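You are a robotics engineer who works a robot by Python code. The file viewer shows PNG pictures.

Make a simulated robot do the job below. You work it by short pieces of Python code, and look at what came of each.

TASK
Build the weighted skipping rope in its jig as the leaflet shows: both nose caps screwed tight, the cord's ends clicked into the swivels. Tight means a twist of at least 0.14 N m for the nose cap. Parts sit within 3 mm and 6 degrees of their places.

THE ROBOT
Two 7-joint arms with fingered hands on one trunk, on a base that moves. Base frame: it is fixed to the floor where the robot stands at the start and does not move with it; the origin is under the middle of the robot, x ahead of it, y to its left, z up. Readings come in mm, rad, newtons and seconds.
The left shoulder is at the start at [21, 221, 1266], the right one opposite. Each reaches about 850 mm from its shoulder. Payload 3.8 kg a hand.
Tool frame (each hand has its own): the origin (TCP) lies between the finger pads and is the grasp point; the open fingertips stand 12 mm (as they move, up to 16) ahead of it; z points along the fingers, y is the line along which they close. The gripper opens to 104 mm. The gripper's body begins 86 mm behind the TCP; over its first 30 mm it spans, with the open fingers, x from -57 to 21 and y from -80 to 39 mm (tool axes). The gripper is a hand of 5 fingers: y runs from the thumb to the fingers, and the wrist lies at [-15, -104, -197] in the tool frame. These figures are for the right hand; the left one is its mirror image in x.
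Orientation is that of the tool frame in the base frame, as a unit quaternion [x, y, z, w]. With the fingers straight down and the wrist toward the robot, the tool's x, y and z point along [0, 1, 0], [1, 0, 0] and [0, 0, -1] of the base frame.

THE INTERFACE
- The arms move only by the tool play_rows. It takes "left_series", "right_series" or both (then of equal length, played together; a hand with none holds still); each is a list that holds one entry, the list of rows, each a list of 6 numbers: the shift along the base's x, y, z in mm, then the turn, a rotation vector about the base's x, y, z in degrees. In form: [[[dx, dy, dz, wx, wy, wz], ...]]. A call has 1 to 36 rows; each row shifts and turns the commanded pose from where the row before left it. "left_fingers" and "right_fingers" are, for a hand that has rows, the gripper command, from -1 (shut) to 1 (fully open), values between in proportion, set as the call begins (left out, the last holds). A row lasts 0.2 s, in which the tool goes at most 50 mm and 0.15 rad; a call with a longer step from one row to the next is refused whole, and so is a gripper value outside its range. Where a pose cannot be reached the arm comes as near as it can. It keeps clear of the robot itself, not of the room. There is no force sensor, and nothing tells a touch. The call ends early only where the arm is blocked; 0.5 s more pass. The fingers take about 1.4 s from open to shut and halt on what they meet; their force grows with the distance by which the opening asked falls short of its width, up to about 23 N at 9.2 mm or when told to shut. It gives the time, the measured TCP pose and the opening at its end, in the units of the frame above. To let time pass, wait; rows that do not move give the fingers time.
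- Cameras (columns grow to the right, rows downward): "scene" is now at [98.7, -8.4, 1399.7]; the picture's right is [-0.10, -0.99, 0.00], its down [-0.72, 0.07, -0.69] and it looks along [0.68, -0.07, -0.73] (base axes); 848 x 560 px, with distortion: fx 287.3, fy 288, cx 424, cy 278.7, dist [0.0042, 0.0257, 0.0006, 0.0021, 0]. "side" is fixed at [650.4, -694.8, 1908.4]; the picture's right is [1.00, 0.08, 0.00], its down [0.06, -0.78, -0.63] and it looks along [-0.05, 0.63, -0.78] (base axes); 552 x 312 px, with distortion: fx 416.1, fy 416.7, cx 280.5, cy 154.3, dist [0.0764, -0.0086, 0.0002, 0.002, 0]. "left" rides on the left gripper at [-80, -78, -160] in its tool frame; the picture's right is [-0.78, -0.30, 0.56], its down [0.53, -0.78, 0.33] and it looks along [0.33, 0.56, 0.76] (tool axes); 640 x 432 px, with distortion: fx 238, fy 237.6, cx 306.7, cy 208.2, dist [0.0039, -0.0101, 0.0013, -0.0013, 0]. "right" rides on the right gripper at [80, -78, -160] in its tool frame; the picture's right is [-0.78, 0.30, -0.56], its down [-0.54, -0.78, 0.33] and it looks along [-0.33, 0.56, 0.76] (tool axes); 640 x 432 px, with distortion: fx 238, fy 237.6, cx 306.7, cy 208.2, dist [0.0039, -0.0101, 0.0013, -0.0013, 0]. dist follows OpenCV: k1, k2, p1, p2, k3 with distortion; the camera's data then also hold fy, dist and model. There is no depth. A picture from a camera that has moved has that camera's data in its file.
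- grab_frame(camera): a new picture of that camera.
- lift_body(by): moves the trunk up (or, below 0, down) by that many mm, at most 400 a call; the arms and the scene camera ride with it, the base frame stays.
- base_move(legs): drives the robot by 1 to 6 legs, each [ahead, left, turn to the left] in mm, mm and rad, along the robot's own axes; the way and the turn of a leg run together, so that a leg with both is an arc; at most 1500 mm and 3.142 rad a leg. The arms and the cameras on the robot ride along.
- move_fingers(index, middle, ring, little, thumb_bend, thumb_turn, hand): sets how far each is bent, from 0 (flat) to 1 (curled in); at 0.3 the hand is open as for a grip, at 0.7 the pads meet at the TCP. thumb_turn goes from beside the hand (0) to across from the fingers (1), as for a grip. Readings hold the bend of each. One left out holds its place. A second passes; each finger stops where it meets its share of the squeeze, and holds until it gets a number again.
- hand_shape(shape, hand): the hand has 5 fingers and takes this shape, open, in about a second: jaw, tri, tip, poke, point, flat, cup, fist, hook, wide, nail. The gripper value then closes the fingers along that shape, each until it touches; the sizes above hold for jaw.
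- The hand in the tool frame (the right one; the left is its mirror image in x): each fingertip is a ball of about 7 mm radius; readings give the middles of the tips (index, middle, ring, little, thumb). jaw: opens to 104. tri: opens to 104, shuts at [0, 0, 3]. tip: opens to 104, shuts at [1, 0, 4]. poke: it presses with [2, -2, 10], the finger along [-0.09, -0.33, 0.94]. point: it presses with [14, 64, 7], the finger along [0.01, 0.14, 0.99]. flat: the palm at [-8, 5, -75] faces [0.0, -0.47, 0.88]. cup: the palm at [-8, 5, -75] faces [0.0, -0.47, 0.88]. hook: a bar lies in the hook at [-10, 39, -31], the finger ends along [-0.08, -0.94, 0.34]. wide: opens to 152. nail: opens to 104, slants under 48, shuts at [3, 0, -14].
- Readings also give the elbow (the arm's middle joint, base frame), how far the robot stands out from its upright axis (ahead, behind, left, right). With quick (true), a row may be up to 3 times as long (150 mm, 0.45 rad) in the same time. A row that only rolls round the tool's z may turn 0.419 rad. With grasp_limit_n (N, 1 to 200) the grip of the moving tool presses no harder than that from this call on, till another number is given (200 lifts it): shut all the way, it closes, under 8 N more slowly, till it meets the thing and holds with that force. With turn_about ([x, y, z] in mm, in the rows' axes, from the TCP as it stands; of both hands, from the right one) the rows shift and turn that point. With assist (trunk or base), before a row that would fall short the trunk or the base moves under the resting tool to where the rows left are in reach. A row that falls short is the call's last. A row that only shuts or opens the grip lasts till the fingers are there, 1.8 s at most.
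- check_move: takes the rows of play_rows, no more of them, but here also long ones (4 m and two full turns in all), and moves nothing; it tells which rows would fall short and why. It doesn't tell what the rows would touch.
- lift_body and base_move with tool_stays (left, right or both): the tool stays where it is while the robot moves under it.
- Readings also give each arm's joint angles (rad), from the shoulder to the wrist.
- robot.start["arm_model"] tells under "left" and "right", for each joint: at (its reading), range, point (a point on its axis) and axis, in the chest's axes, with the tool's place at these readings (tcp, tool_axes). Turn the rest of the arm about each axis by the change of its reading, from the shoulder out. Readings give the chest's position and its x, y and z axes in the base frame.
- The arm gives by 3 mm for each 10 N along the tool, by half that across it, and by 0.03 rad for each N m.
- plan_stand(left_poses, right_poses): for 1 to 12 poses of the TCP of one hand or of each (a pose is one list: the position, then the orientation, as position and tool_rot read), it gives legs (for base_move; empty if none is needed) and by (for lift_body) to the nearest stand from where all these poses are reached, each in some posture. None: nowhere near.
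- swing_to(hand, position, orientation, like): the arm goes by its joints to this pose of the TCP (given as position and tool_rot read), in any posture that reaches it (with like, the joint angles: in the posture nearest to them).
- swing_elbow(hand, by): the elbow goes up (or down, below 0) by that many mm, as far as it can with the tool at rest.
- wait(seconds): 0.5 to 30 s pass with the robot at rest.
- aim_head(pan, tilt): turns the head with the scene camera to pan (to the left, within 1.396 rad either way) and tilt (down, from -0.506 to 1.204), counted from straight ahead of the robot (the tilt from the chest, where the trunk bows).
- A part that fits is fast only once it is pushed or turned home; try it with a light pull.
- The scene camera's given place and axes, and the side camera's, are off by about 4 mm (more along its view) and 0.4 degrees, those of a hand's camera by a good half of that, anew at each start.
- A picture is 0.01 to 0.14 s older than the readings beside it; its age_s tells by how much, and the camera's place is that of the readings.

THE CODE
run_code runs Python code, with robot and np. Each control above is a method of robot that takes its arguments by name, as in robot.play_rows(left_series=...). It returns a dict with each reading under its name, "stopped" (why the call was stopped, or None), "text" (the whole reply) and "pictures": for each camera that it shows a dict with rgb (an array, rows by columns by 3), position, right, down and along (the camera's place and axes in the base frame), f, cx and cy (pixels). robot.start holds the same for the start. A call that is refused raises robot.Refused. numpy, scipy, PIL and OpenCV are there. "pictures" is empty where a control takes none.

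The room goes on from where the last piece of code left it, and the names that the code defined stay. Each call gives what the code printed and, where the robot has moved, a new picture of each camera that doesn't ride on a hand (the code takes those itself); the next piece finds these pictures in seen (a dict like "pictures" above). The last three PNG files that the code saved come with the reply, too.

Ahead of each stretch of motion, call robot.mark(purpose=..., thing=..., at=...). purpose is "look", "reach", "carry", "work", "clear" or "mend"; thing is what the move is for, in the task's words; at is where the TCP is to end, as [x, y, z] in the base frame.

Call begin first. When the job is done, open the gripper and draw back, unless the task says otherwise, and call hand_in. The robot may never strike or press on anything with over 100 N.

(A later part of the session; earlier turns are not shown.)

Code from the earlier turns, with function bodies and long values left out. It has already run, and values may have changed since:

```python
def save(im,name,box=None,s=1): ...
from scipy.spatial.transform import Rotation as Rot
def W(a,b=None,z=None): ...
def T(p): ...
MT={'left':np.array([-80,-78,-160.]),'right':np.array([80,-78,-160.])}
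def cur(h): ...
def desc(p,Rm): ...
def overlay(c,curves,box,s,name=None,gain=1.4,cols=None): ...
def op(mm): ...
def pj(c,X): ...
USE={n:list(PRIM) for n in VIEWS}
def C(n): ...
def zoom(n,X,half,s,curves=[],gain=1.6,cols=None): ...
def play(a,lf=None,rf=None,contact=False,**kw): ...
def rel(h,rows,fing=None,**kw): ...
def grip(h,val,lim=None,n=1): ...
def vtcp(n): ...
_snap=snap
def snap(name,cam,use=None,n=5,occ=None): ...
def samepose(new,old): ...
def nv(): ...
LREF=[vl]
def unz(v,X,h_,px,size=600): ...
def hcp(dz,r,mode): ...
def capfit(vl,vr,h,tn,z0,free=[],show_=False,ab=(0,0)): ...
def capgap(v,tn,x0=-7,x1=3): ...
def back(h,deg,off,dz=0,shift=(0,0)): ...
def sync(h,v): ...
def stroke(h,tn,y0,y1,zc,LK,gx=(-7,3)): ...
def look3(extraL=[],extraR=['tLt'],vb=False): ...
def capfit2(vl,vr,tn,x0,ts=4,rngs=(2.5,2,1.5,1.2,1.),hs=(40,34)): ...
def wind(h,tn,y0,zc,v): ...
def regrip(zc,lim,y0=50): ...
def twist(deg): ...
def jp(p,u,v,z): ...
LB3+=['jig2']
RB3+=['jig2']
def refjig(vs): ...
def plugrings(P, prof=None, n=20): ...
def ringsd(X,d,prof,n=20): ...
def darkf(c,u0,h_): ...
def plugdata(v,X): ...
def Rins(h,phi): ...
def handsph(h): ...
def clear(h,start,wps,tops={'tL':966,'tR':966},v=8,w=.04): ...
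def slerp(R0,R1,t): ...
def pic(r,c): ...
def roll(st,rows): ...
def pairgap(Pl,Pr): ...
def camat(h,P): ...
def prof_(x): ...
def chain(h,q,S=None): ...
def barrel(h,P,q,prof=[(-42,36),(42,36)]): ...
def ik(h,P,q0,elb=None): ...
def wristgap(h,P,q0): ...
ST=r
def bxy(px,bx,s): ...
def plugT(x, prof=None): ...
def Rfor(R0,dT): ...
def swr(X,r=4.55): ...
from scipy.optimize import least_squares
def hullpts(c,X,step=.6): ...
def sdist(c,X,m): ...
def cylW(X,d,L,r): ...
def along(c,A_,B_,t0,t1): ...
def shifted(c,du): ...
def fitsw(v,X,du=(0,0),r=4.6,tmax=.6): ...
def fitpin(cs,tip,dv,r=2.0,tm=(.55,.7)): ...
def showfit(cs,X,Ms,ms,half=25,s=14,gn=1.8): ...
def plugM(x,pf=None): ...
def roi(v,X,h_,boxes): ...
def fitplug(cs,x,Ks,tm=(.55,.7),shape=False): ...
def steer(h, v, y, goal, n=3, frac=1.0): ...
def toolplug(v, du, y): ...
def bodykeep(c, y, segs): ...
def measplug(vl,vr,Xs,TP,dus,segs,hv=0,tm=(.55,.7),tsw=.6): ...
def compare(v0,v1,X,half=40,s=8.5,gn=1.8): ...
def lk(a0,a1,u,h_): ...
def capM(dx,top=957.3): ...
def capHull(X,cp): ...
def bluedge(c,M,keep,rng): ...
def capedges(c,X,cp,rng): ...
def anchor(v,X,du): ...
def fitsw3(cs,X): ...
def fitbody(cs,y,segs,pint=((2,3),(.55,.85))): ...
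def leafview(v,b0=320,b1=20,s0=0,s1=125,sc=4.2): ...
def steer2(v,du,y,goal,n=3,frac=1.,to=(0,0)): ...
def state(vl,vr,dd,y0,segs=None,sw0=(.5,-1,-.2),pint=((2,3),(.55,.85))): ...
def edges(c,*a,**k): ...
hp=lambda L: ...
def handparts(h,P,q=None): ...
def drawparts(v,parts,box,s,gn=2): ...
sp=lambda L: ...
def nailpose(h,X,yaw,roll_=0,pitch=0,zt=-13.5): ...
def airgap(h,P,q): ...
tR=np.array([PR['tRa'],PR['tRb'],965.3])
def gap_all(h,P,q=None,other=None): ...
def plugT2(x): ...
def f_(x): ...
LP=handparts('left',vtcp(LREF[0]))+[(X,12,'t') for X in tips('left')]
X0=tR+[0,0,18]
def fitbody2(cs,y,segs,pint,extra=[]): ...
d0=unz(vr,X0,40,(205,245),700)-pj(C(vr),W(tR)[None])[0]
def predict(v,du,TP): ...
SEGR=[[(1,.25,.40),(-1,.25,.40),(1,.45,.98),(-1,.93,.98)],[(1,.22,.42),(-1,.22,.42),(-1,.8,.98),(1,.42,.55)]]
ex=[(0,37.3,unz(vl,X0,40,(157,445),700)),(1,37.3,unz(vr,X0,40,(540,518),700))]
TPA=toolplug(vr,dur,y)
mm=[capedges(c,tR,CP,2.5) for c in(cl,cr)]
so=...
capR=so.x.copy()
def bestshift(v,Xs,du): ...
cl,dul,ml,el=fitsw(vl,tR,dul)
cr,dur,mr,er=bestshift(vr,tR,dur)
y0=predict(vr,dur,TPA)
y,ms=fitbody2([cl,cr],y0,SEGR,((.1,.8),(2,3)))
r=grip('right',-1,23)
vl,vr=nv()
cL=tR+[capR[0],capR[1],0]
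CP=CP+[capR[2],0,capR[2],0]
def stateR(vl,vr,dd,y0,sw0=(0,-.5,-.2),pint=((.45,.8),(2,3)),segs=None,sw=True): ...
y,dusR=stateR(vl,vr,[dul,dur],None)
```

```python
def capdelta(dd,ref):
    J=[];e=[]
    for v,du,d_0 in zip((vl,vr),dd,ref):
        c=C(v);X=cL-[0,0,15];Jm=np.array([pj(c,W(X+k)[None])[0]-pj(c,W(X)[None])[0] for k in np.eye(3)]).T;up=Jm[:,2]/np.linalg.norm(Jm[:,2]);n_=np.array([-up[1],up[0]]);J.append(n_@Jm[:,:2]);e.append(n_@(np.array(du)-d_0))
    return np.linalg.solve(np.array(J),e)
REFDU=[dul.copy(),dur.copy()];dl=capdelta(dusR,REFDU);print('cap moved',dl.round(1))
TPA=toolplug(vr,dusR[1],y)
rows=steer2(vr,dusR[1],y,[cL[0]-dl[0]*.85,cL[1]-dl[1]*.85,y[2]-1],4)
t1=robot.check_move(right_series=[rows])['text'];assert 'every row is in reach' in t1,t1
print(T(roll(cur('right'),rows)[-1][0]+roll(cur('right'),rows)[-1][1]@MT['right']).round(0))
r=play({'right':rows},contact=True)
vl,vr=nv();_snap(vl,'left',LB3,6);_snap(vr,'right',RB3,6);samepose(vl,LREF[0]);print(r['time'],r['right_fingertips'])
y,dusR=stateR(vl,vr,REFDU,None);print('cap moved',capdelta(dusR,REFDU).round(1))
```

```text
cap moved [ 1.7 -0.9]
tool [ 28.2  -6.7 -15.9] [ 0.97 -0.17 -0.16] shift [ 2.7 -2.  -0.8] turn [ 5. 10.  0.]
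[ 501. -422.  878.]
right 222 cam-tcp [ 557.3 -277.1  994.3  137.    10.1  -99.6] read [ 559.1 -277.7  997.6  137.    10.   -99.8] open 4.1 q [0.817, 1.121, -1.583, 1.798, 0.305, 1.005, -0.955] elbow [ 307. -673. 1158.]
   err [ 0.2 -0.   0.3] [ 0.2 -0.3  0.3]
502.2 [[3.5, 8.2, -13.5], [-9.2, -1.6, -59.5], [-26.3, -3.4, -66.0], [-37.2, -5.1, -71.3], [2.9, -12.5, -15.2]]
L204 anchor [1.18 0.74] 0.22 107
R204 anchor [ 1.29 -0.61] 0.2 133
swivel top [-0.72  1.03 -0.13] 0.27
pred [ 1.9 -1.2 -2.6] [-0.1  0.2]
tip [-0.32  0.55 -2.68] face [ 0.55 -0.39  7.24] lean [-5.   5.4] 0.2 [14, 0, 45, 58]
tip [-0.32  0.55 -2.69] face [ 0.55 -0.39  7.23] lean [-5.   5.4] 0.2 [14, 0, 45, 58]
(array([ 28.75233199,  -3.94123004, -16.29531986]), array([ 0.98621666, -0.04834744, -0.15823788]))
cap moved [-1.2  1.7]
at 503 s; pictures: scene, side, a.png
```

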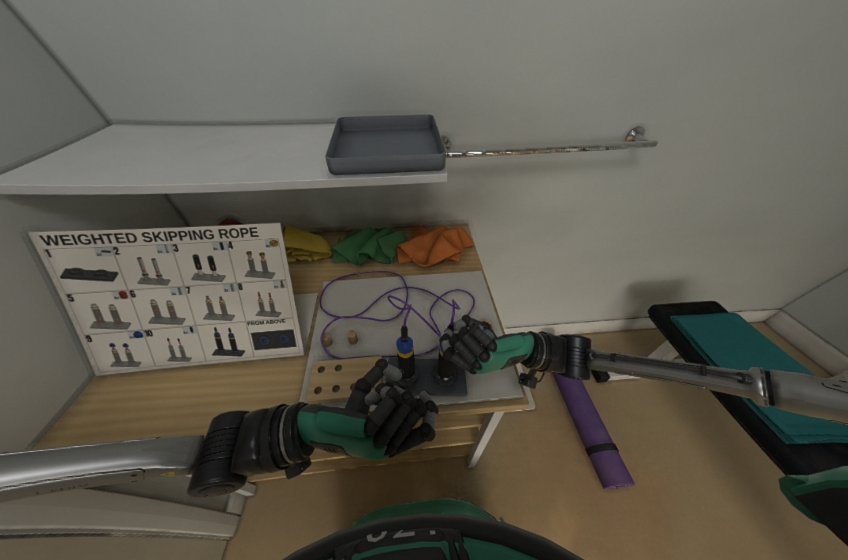

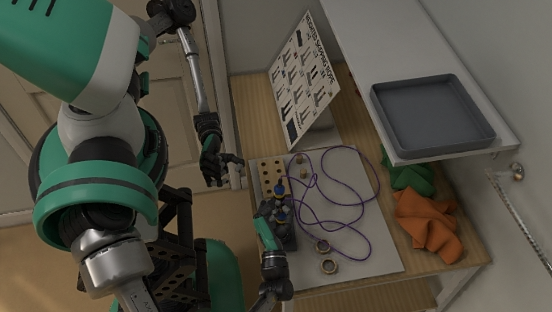

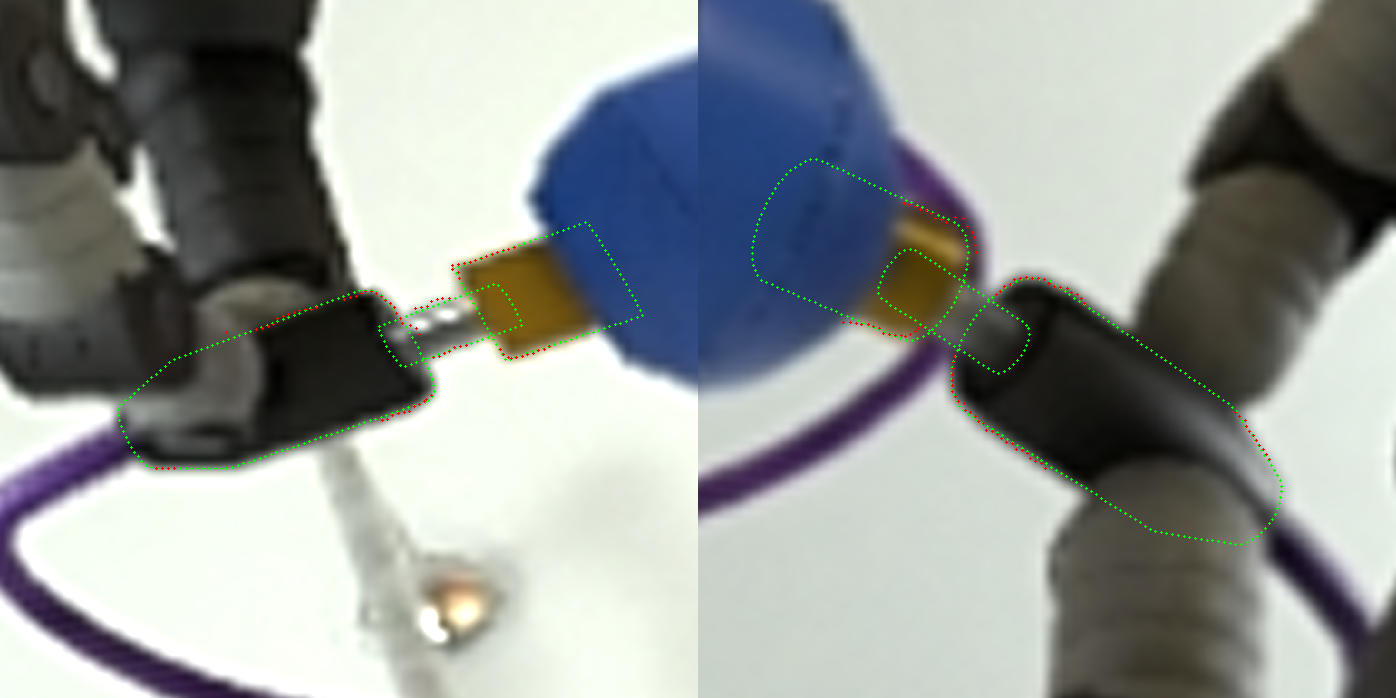

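```python
def centre_rows(v,du,y,frac,dz,n,aim=(0,0),gain=.9):
    p,Rm=vtcp(v);tp_,dt_=toolplug(v,du,y);s_=(tp_[0]-3)/dt_[0];pinT=tp_-s_*dt_;d=Rm@dt_;pin_=y[:3]-s_*T(d)
    ax=np.cross(d,[0,0,-1.]);rv=ax*frac;r_=-Rm@pinT
    dp=W(np.r_[(cL[:2]+aim-pin_[:2])*gain,0])+Rot.from_rotvec(rv).apply(r_)-r_;print('pinch',(pin_-cL).round(1),'shift',T(dp).round(1),T(np.degrees(rv)).round(1))
    return [np.r_[dp/n+[0,0,dz/n],np.degrees(rv)/n].round(4).tolist() for _ in range(n)]
TPA=toolplug(vr,dusR[1],y)
rows=centre_rows(vr,dusR[1],y,.5,-1.5,2,aim=(-.2,.3))+[[0,0,-1.5,0,0,0]]*2
r=play({'right':rows},contact=True)
vl,vr=nv();_snap(vl,'left',LB3,6);_snap(vr,'right',RB3,6);samepose(vl,LREF[0]);print(r['time'],r['right_fingertips'])
y,dusR=stateR(vl,vr,dusR,None,pint=((.6,.85),(2,3)))
```

```text
pinch [ 2.  -1.9 23.2] shift [-2.2  2.2 -0.2] [-2.7 -2.5  0. ]
right 223 cam-tcp [ 556.3 -273.2  991.7  137.     6.3  -99.3] read [ 557.5 -275.6  994.3  137.     6.3  -99.3] open 3.9 q [0.826, 1.129, -1.581, 1.817, 0.269, 0.965, -0.976] elbow [ 306. -674. 1160.]
   err [1.4 1.6 2.3] [ 0.  -0.3  0.3]
503.7 [[4.4, 9.9, -12.7], [-9.2, -1.6, -59.5], [-26.3, -3.4, -66.0], [-37.2, -5.1, -71.3], [2.9, -12.5, -15.2]]
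L205 anchor [1.53 0.93] 0.17 107
R205 anchor [-0.9  -0.65] 0.18 134
swivel top [-0.89  1.43 -0.08] 0.32
pred [-0.9  2.3 -4.3] [-2.5  2.6]
tip [-0.34  0.65 -4.04] face [-0.15  0.69  5.95] lean [-1.1 -0.2] 0.23 [10, 0, 55, 53]
tip [-0.32  0.63 -4.05] face [-0.14  0.68  5.95] lean [-1.  -0.3] 0.23 [10, 0, 55, 54]
(array([ 28.24185289,  -5.42650803, -17.028164  ]), array([ 0.97928635, -0.10107843, -0.17544628]))
at 505 s; pictures: scene, side, a.png
```

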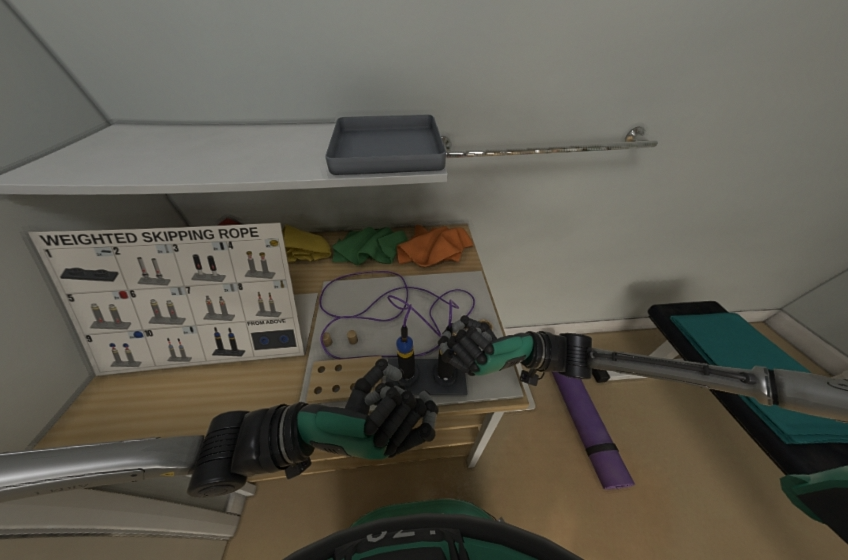

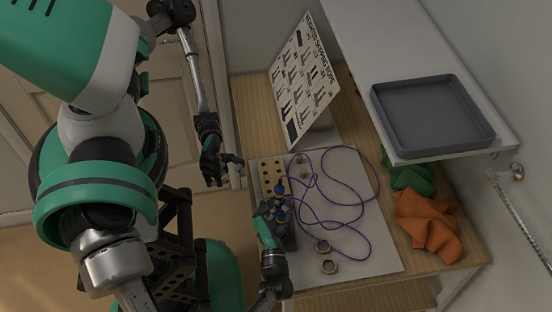

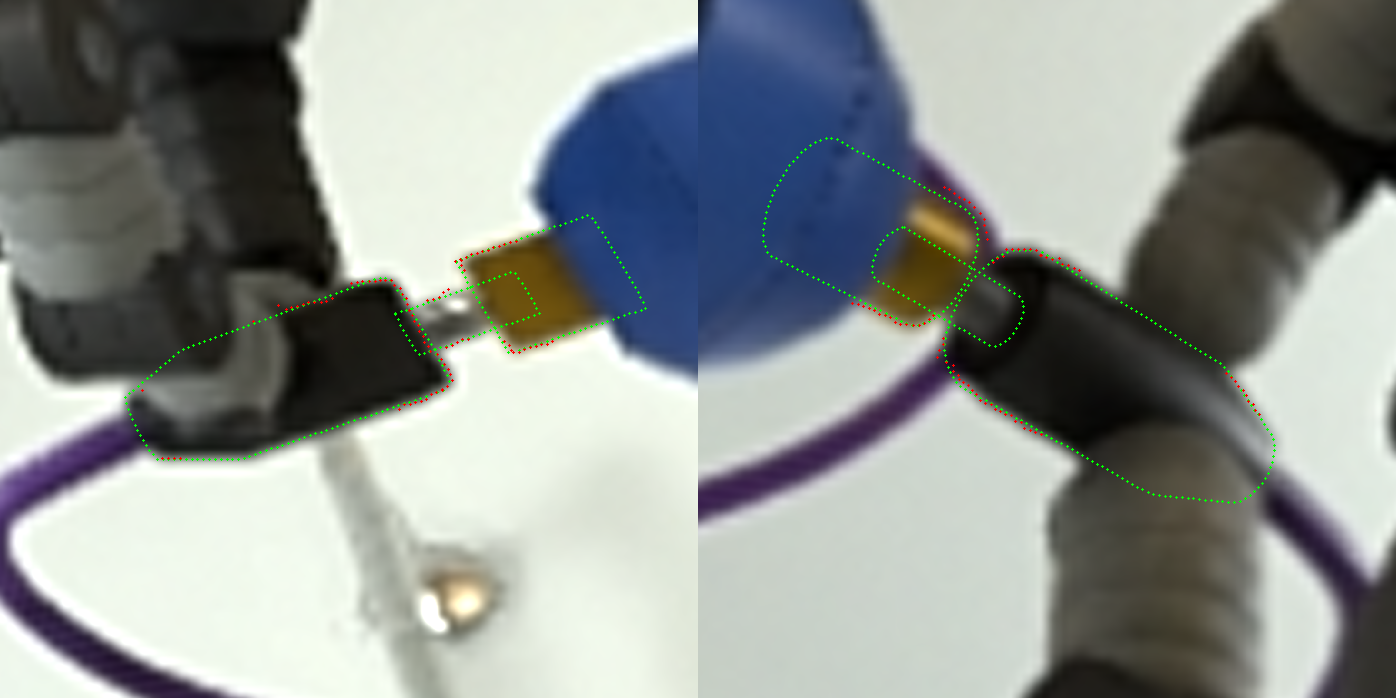

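```python
TPA=toolplug(vr,dusR[1],y)
r=rel('right',[[-.2,.1,-1.5],[-.1,.1,-2],[0,0,-2],[0,0,-2],[0,0,-1.5]],contact=True)
vl,vr=nv();_snap(vl,'left',LB3,6);_snap(vr,'right',RB3,6);samepose(vl,LREF[0]);print(r['time'],r['right_fingertips'])
save(np.hstack([zoom(v,W(tR+[0,0,10]),36,9.7,[],2.0) for v in(vl,vr)]),'b.png')
```

```text
right 224 cam-tcp [ 555.1 -272.8  985.   137.     6.3  -99.4] read [ 555.5 -274.   987.3  137.     6.3  -99.5] open 2.7 q [0.812, 1.114, -1.583, 1.794, 0.267, 0.977, -0.986] elbow [ 307. -673. 1157.]
   err [0.5 1.8 4.6] [ 0.1 -0.4  0.4]
506.1 [[1.9, 9.4, -11.8], [-9.2, -1.6, -59.5], [-26.3, -3.4, -66.0], [-37.2, -5.1, -71.3], [-1.3, -11.5, -15.2]]
at 507 s; pictures: scene, side, b.png
```

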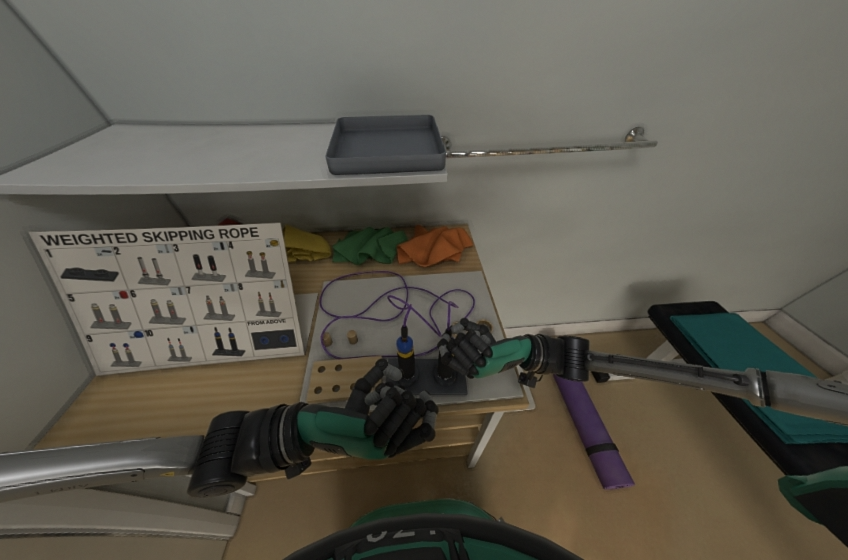

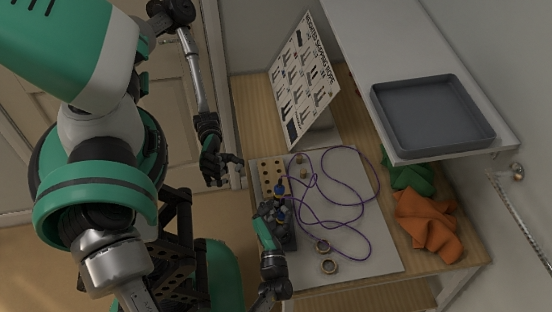

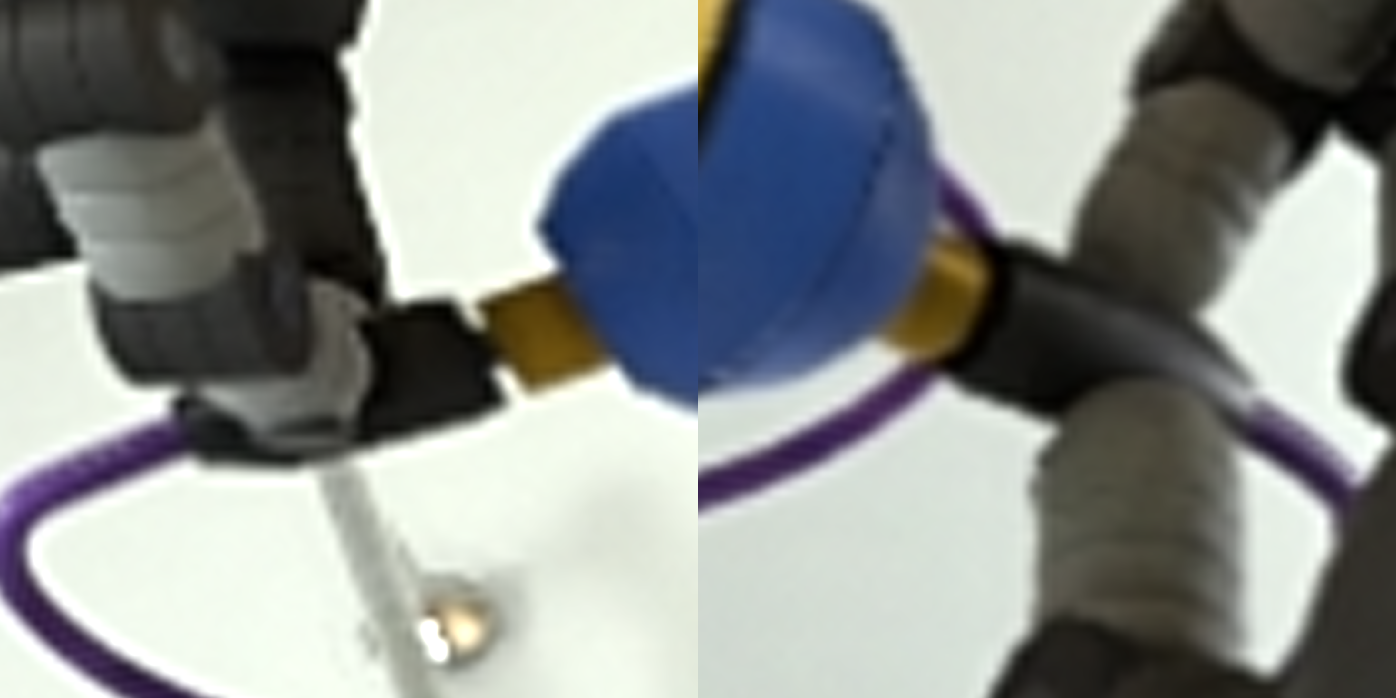

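```python
SEGR2=[[(1,.3,.40),(-1,.3,.40),(1,.45,.98),(-1,.93,.98)],[(1,.25,.42),(-1,.25,.42),(-1,.8,.98),(1,.42,.55)]]
y,dusR=stateR(vl,vr,[[2.2,2.5],[0,0]],np.r_[cL+[.5,0,-8.3],.05,-.02],pint=((2,3),(2,3)),segs=SEGR2,sw=False)
rows=centre_rows(vr,dusR[1],y,.0,-2,2,aim=(0,0),gain=.6)+[[0,0,-1.2,0,0,0]]*2
```

```text
L206 anchor [2.12 1.45] 0.22 107
R206 anchor [-0.12  1.12] 0.17 130
tip [ 1.06  0.97 -8.9 ] face [-0.05  1.49  1.02] lean [ 6.4 -3. ] 0.24 [0, 0, 27, 46]
tip [ 1.    1.11 -8.85] face [-0.09  1.54  1.09] lean [ 6.3 -2.5] 0.26 [0, 0, 29, 48]
(array([ 25.66807707,  -7.92614567, -15.28864789]), array([ 0.96891505, -0.21818172, -0.11662063]))
pinch [-1.6  2.1 14.4] shift [ 0.9 -1.3  0. ] [0. 0. 0.]
at 507 s; pictures: a.png
```

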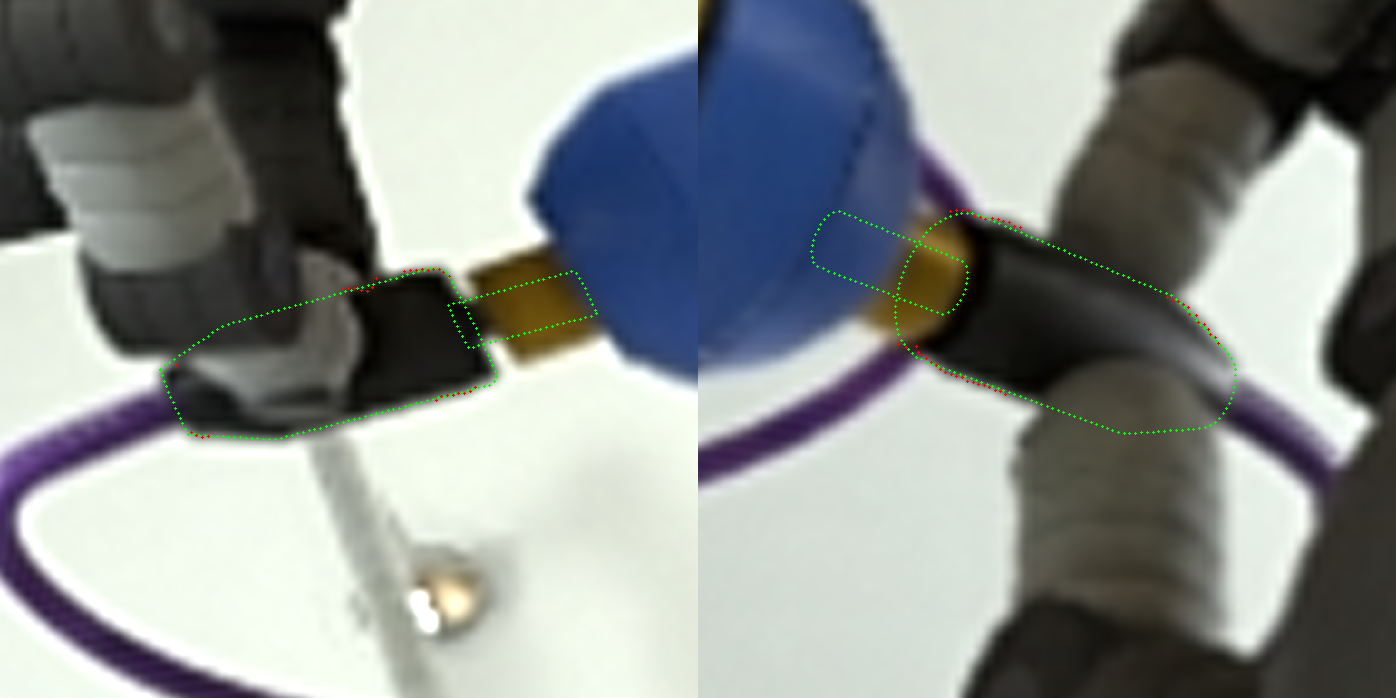

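```python
r=rel('right',[[.9,-.4,-1],[.7,-.4,-1.2],[0,0,-1.2],[0,0,-1]],contact=True)
vl,vr=nv();_snap(vl,'left',LB3,6);_snap(vr,'right',RB3,6);samepose(vl,LREF[0]);print(r['time'],r['right_fingertips'])
save(np.hstack([zoom(v,W(tR+[0,0,10]),36,9.7,[],2.0) for v in(vl,vr)]),'b.png')
y,dusR=stateR(vl,vr,dusR,np.r_[cL+[.5,1,-10],.03,0],pint=((2,3),(2,3)),segs=SEGR2,sw=False)
```

```text
right 225 cam-tcp [ 555.5 -273.6  983.8  137.3    6.3  -99.7] read [ 557.4 -274.7  985.6  137.1    6.5  -99.7] open 2.9 q [0.808, 1.103, -1.581, 1.778, 0.265, 0.986, -0.988] elbow [ 313. -670. 1156.]
   err [-0.7  1.8  7.7] [ 0.3 -0.6  0.6]
507.7 [[4.2, 8.4, -12.9], [-9.2, -1.6, -59.5], [-26.3, -3.4, -66.0], [-37.2, -5.1, -71.3], [-1.3, -11.5, -15.2]]
L207 anchor [2.68 1.9 ] 0.17 107
R207 anchor [0.09 1.6 ] 0.25 131
tip [ 1.13  0.66 -9.78] face [0.08 1.29 0.15] lean [ 6.  -3.6] 0.21 [0, 0, 28, 48]
tip [ 1.23  0.64 -9.67] face [0.11 1.33 0.25] lean [ 6.5 -4. ] 0.21 [0, 0, 26, 46]
(array([ 23.26303254,  -7.11668255, -14.37051923]), array([ 0.96107206, -0.2409081 , -0.13529146]))
at 508 s; pictures: scene, side, b.png, a.png
```

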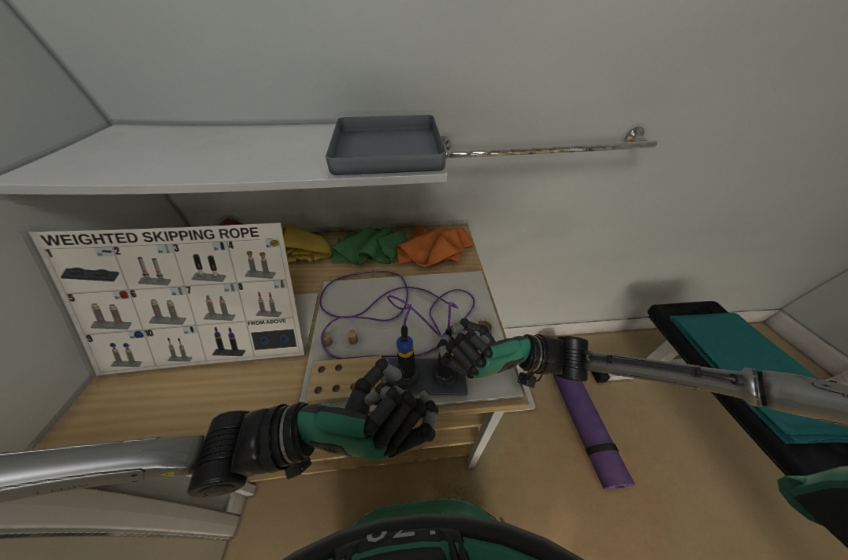

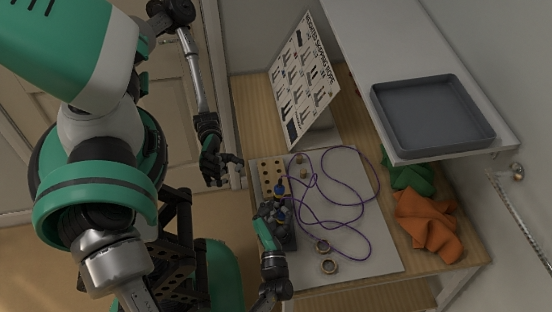

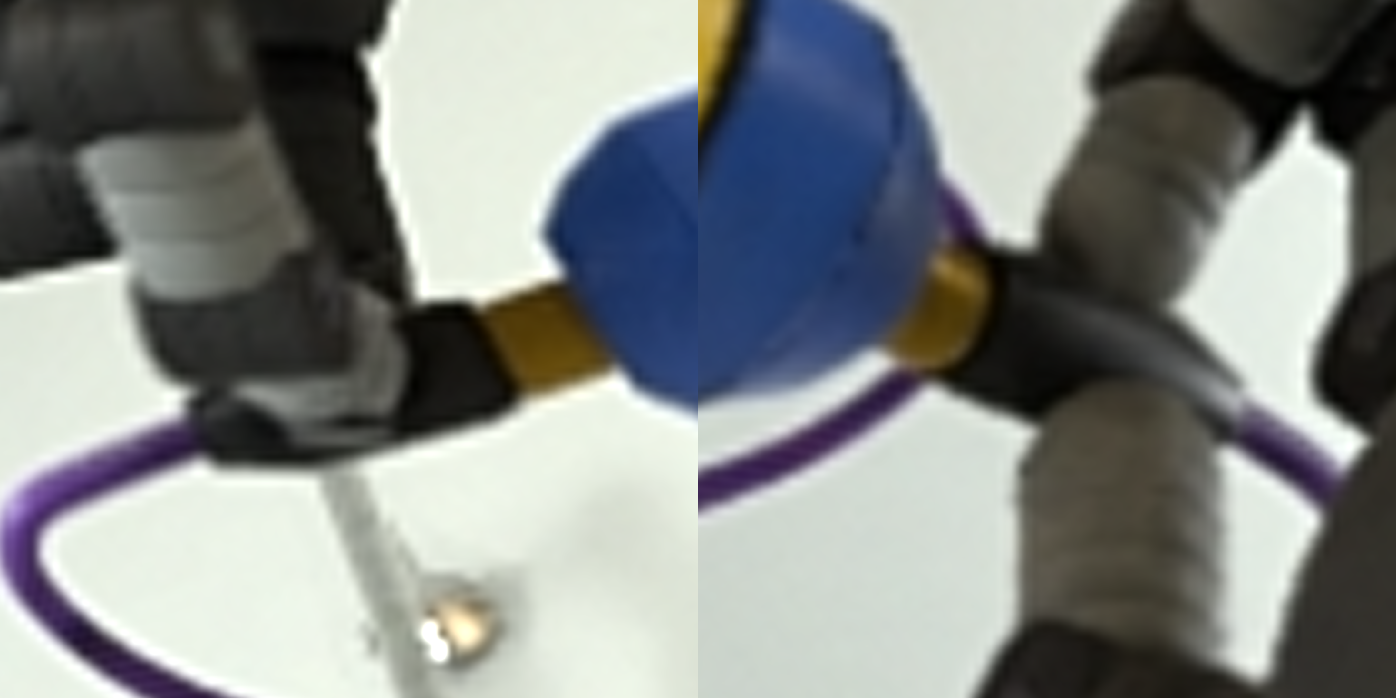

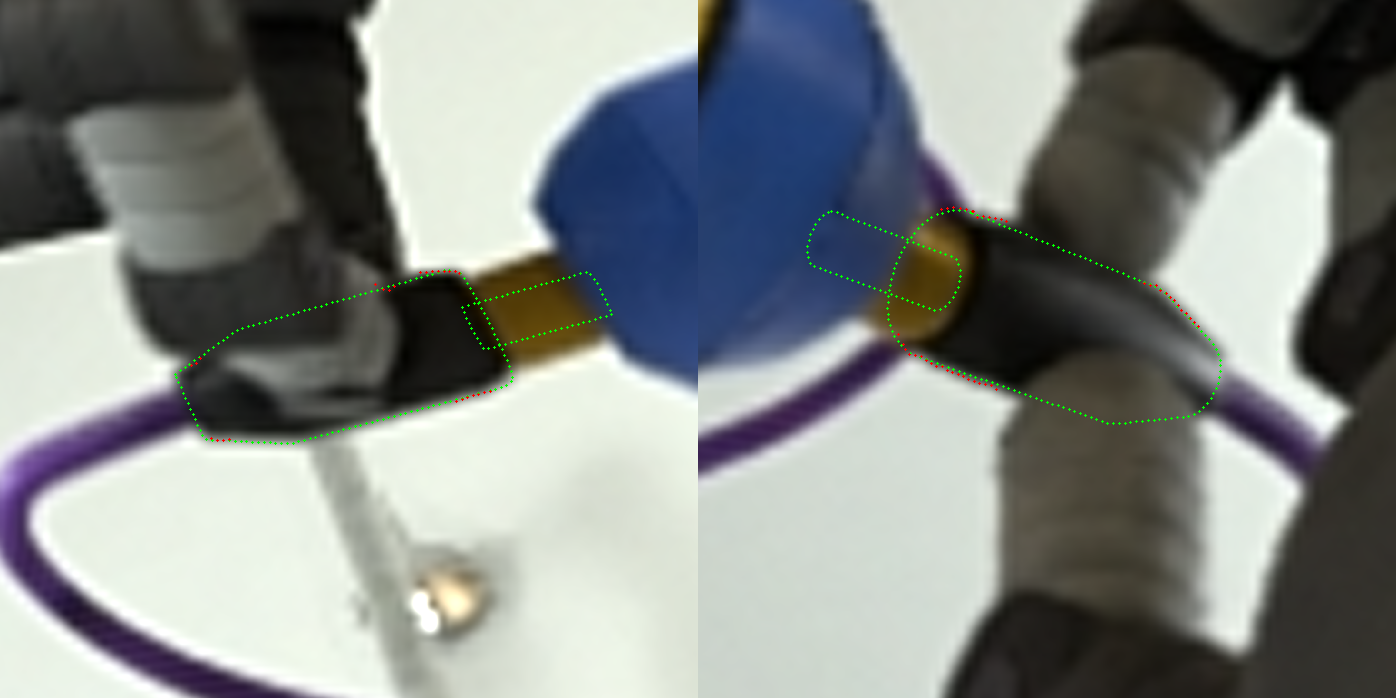

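```python
p,Rm=vtcp(vr);tp_,dt_=toolplug(vr,dusR[1],y);d=Rm@dt_;rv=np.cross(d,[0,0,-1.])*.65;r_=-Rm@(tp_-10*dt_);dp=Rot.from_rotvec(rv).apply(r_)-r_;print(T(dp).round(1),T(np.degrees(rv)).round(1))
r=play({'right':[np.r_[dp/3,np.degrees(rv)/3].round(4).tolist()]*3},contact=True)
vl,vr=nv();_snap(vl,'left',LB3,6);_snap(vr,'right',RB3,6);samepose(vl,LREF[0]);print(r['time'],r['right_fingertips'])
save(np.hstack([zoom(v,W(tR+[0,0,10]),36,9.7,[],2.0) for v in(vl,vr)]),'b.png')
y,dusR=stateR(vl,vr,dusR,np.r_[cL+[.5,1,-9.8],.04,-.02],pint=((2,3),(2,3)),segs=SEGR2,sw=False)
```

```text
[ 1.2 -0.7  0. ] [2.6 4.2 0. ]
right 226 cam-tcp [ 557.4 -274.   983.1  136.9   11.   -98.4] read [ 558.5 -275.5  982.4  136.8   11.   -98.4] open 2.8 q [0.798, 1.096, -1.58, 1.768, 0.3, 1.004, -0.939] elbow [ 306. -669. 1152.]
   err [0.  2.1 7. ] [-0.  -0.5  0.3]
509.1 [[4.2, 8.4, -12.9], [-9.2, -1.6, -59.5], [-26.3, -3.4, -66.0], [-37.2, -5.1, -71.3], [-2.3, -11.6, -14.8]]
L208 anchor [2.62 1.82] 0.18 107
R208 anchor [1.27 2.1 ] 0.39 101
tip [ 1.31  0.62 -9.59] face [0.56 0.81 0.38] lean [ 4.3 -1.1] 0.18 [0, 0, 23, 47]
tip [ 1.28  0.57 -9.58] face [0.54 0.78 0.39] lean [ 4.2 -1.2] 0.19 [0, 0, 24, 46]
(array([ 23.1205238 ,  -7.81307247, -14.52373363]), array([ 0.95951778, -0.25937575, -0.1097718 ]))
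at 509 s; pictures: scene, side, b.png, a.png
```

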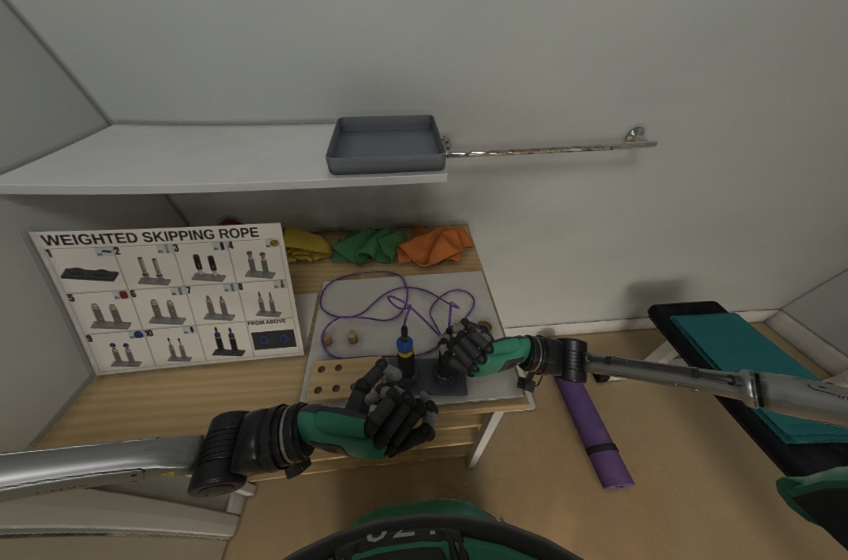

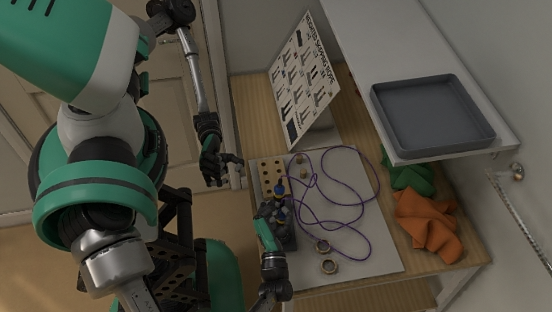

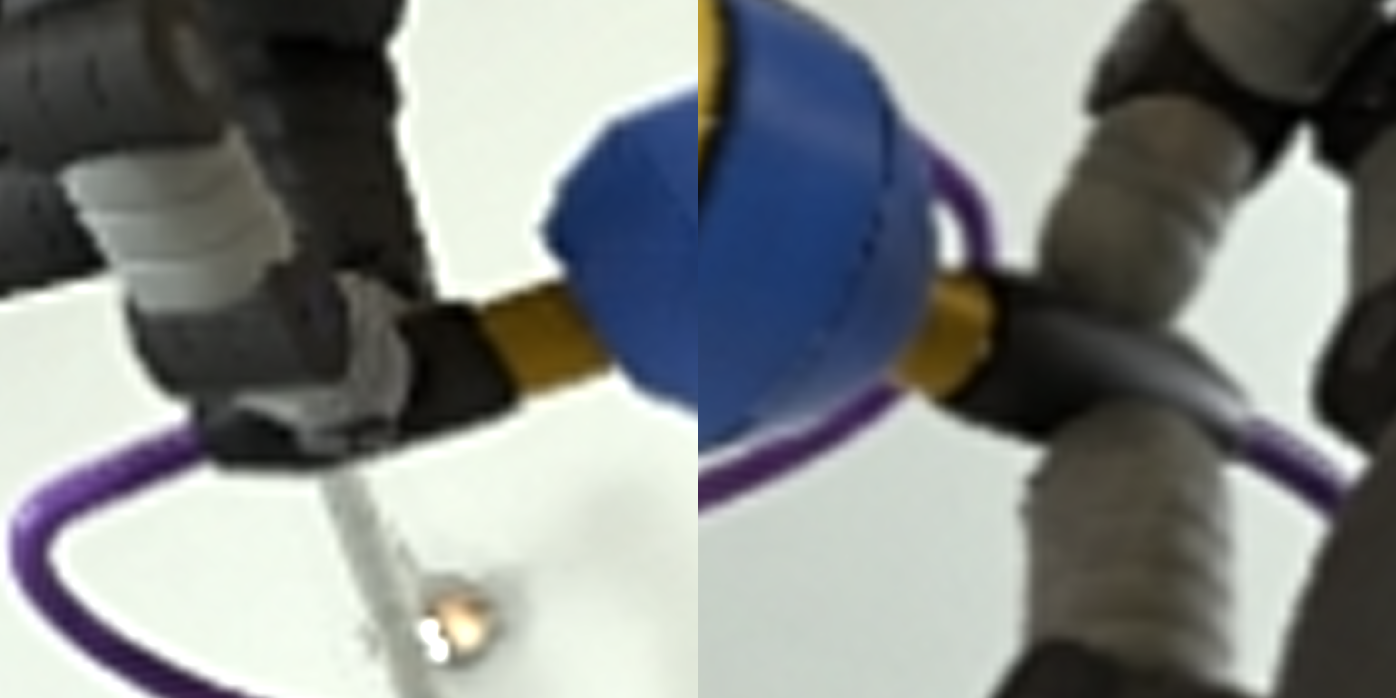

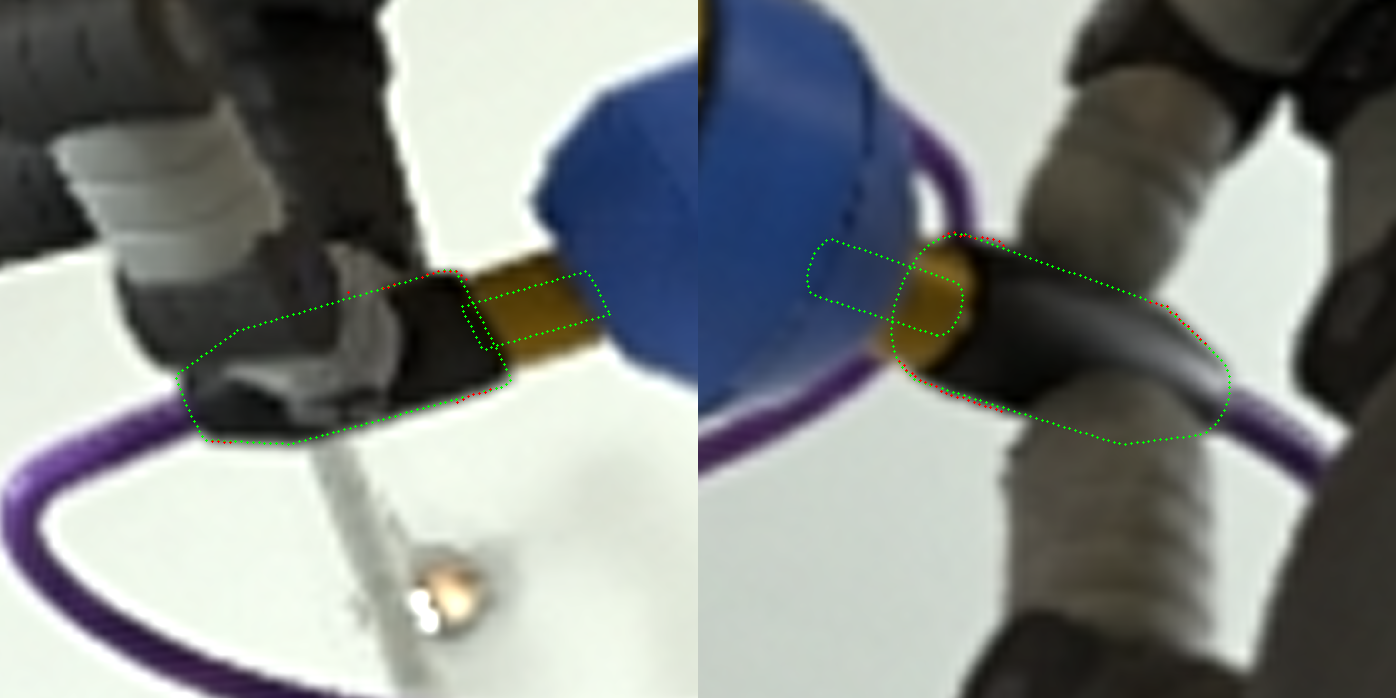

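```python
robot.mark(purpose='work',thing="cord's end",at=(vtcp(vr)[0]+[0,0,8]).round(1).tolist())
vlq,vrq=vl,vr
back=np.r_[-dp/3,-np.degrees(rv)/3]
rows=[(back+np.r_[W([0,-.3,3.5]),0,0,0]).round(4).tolist()]*3+[[0,0,2.7,0,0,0],[0,0,2.3,0,0,0]]
r=play({'right':rows},rf=-1,contact=True,grasp_limit_n=13)
vl,vr=nv();_snap(vl,'left',LB3,6);_snap(vr,'right',RB3,6);samepose(vl,LREF[0]);print(r['time'],r['right_fingertips'])
save(np.hstack([zoom(v,W(tR+[0,0,10]),36,9.7,[],2.0) for v in(vl,vr)]),'b.png')
print(anchor(vl,cL,[-1,2])[1],REFDU[0],pj(C(vl),W(np.array([cL-[0,0,15],cL-[0,0,14]]))).round(2))
save(np.hstack([overlay(C(v),[],(0,50,300,290),2.3,None,2.4) for v in(vrq,vr)]),'a.png')
```

```text
right 227 cam-tcp [ 557.6 -276.   991.6  137.     6.1  -99.1] read [ 556.9 -277.2  992.7  137.     6.2  -99.2] open 4.9 q [0.815, 1.131, -1.569, 1.812, 0.257, 0.969, -0.967] elbow [ 305. -674. 1162.]
   err [1.4 0.4 0.1] [-0.3 -0.4  0.4]
510.9 [[4.6, 7.5, -12.8], [-9.2, -1.6, -59.5], [-26.3, -3.4, -66.0], [-37.2, -5.1, -71.3], [2.0, -12.6, -14.2]]
L209 anchor [-1.55  1.26] 0.19 107
[-1.54975308  1.26178857] [1.16448984 0.72354725] [[483.04 261.29]
 [481.85 261.7 ]]
at 511 s; pictures: scene, side, b.png, a.png
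```

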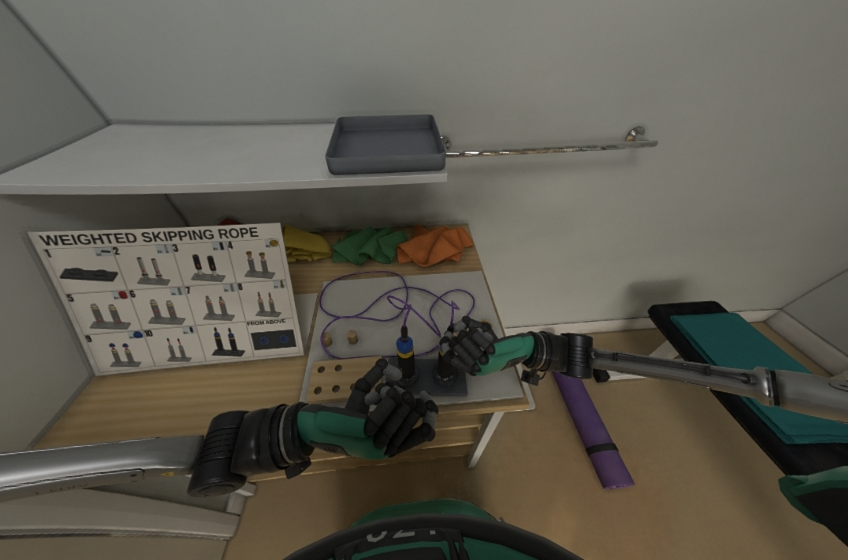

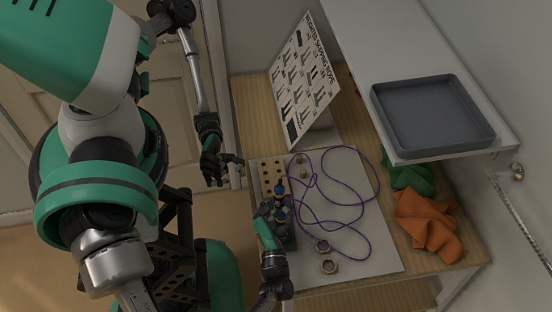

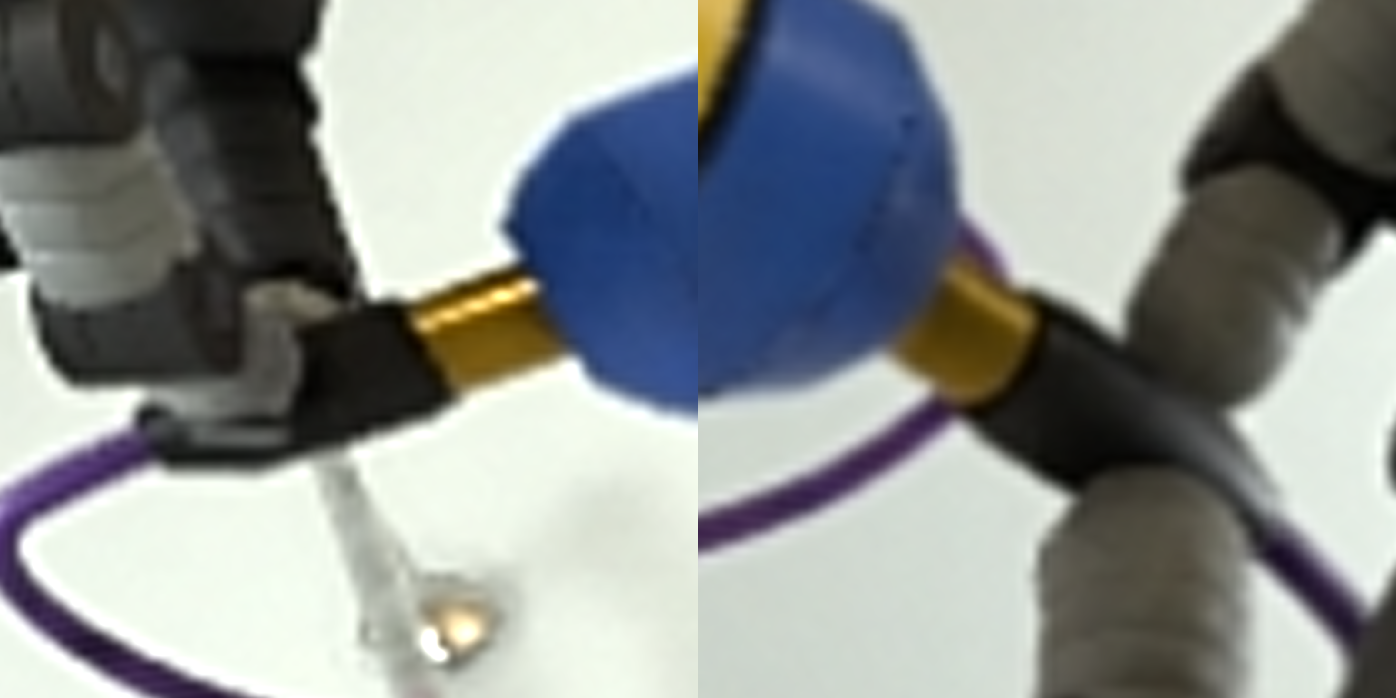

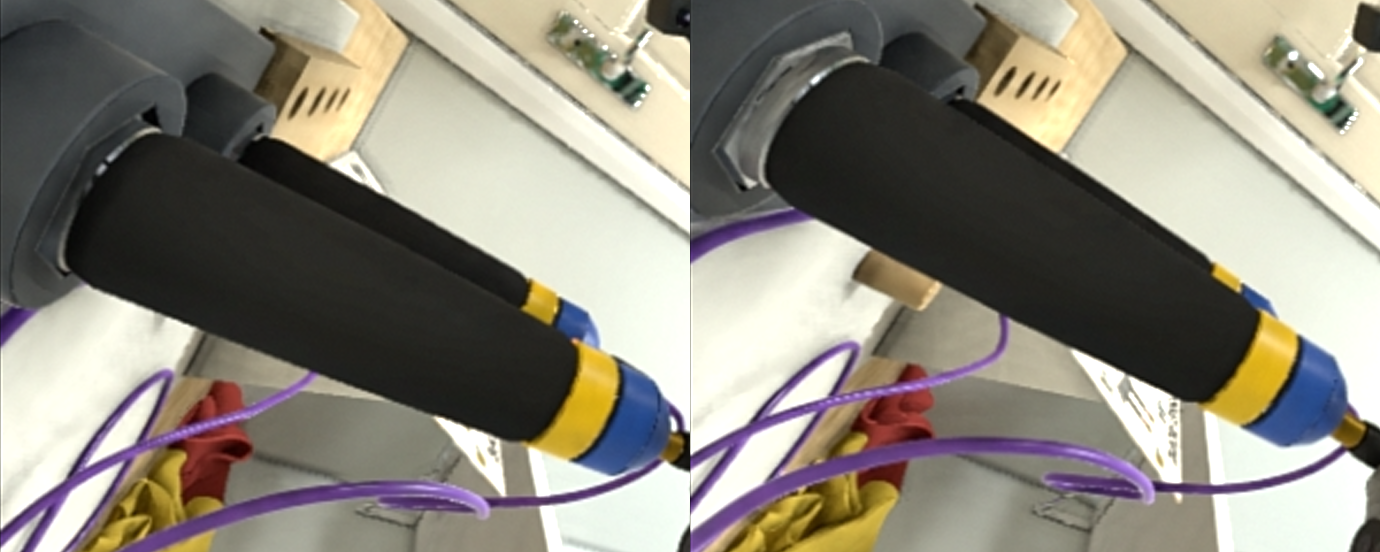

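```python
robot.mark(purpose='work',thing="cord's end",at=(vtcp(vr)[0]+[0,0,-6]).round(1).tolist())
r=rel('right',[[-.4,.4,-2],[-.4,.4,-2.2],[-.2,.2,-2]],contact=True)
p,Rm=cur('right');zt=T(Rm[:,2]);zt[2]=0;zt/=np.linalg.norm(zt)
rows=[[0,0,0],[0,0,0],(-zt*6+[0,0,1]).tolist(),(-zt*14+[0,0,4]).tolist(),(-zt*24+[0,-4,10]).tolist(),(-zt*26+[0,-10,16]).tolist(),(-zt*20+[0,-14,18]).tolist(),(-zt*8+[0,-8,10]).tolist()]
R6=[np.r_[W(x_),0,0,0].tolist() for x_ in rows];t1=robot.check_move(right_series=[R6])['text'];assert 'every row is in reach' in t1,t1
PP=roll((p,Rm),R6);print([gap_all('right',P,ST['right_joint angles'],LP)['other'] for P in PP],desc(*PP[-1]))
robot.mark(purpose='clear',thing="cord's end",at=PP[-1][0].round(1).tolist())
r=rel('right',rows,op(40),contact=True)
vl,vr=nv();snap(vl,'left',LB3,n=8);snap(vr,'right',RB3,n=8);snap('Sx','side',USE['Sx']);snap('Hx','scene',USE['Hx']);print(r['time'])
save(overlay(C('Hx'),[],(305,255,505,425),6,None,1.8),'a.png');save(C(vl),'b.png',s=2);save(C(vr),'c.png',s=2)
```

```text
right 228 cam-tcp [ 554.7 -275.2  985.6  137.1    6.1  -99.3] read [ 555.5 -275.9  987.5  137.     6.2  -99.2] open 4.2 q [0.803, 1.121, -1.571, 1.798, 0.255, 0.976, -0.977] elbow [ 307. -670. 1159.]
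   err [-0.5  0.2  0.3] [-0.1 -0.4  0.5]
[74, 74, 74, 74, 71, 82, 101, 112] [ 486.8 -381.8 1044.6  137.1    6.1  -99.3]
right 229 cam-tcp [ 487.6 -384.3 1044.3  137.     6.2  -99.1] read [ 488.  -384.8 1046.1  137.1    6.2  -99.1] open 40.4 q [0.759, 1.566, -1.548, 2.018, 0.225, 1.197, -0.935] elbow [ 219. -710. 1247.]
   err [ 0.4 -2.4 -0.1] [-0.2 -0.2  0.4]
515.5
at 516 s; pictures: scene, side, a.png, b.png, c.png
```

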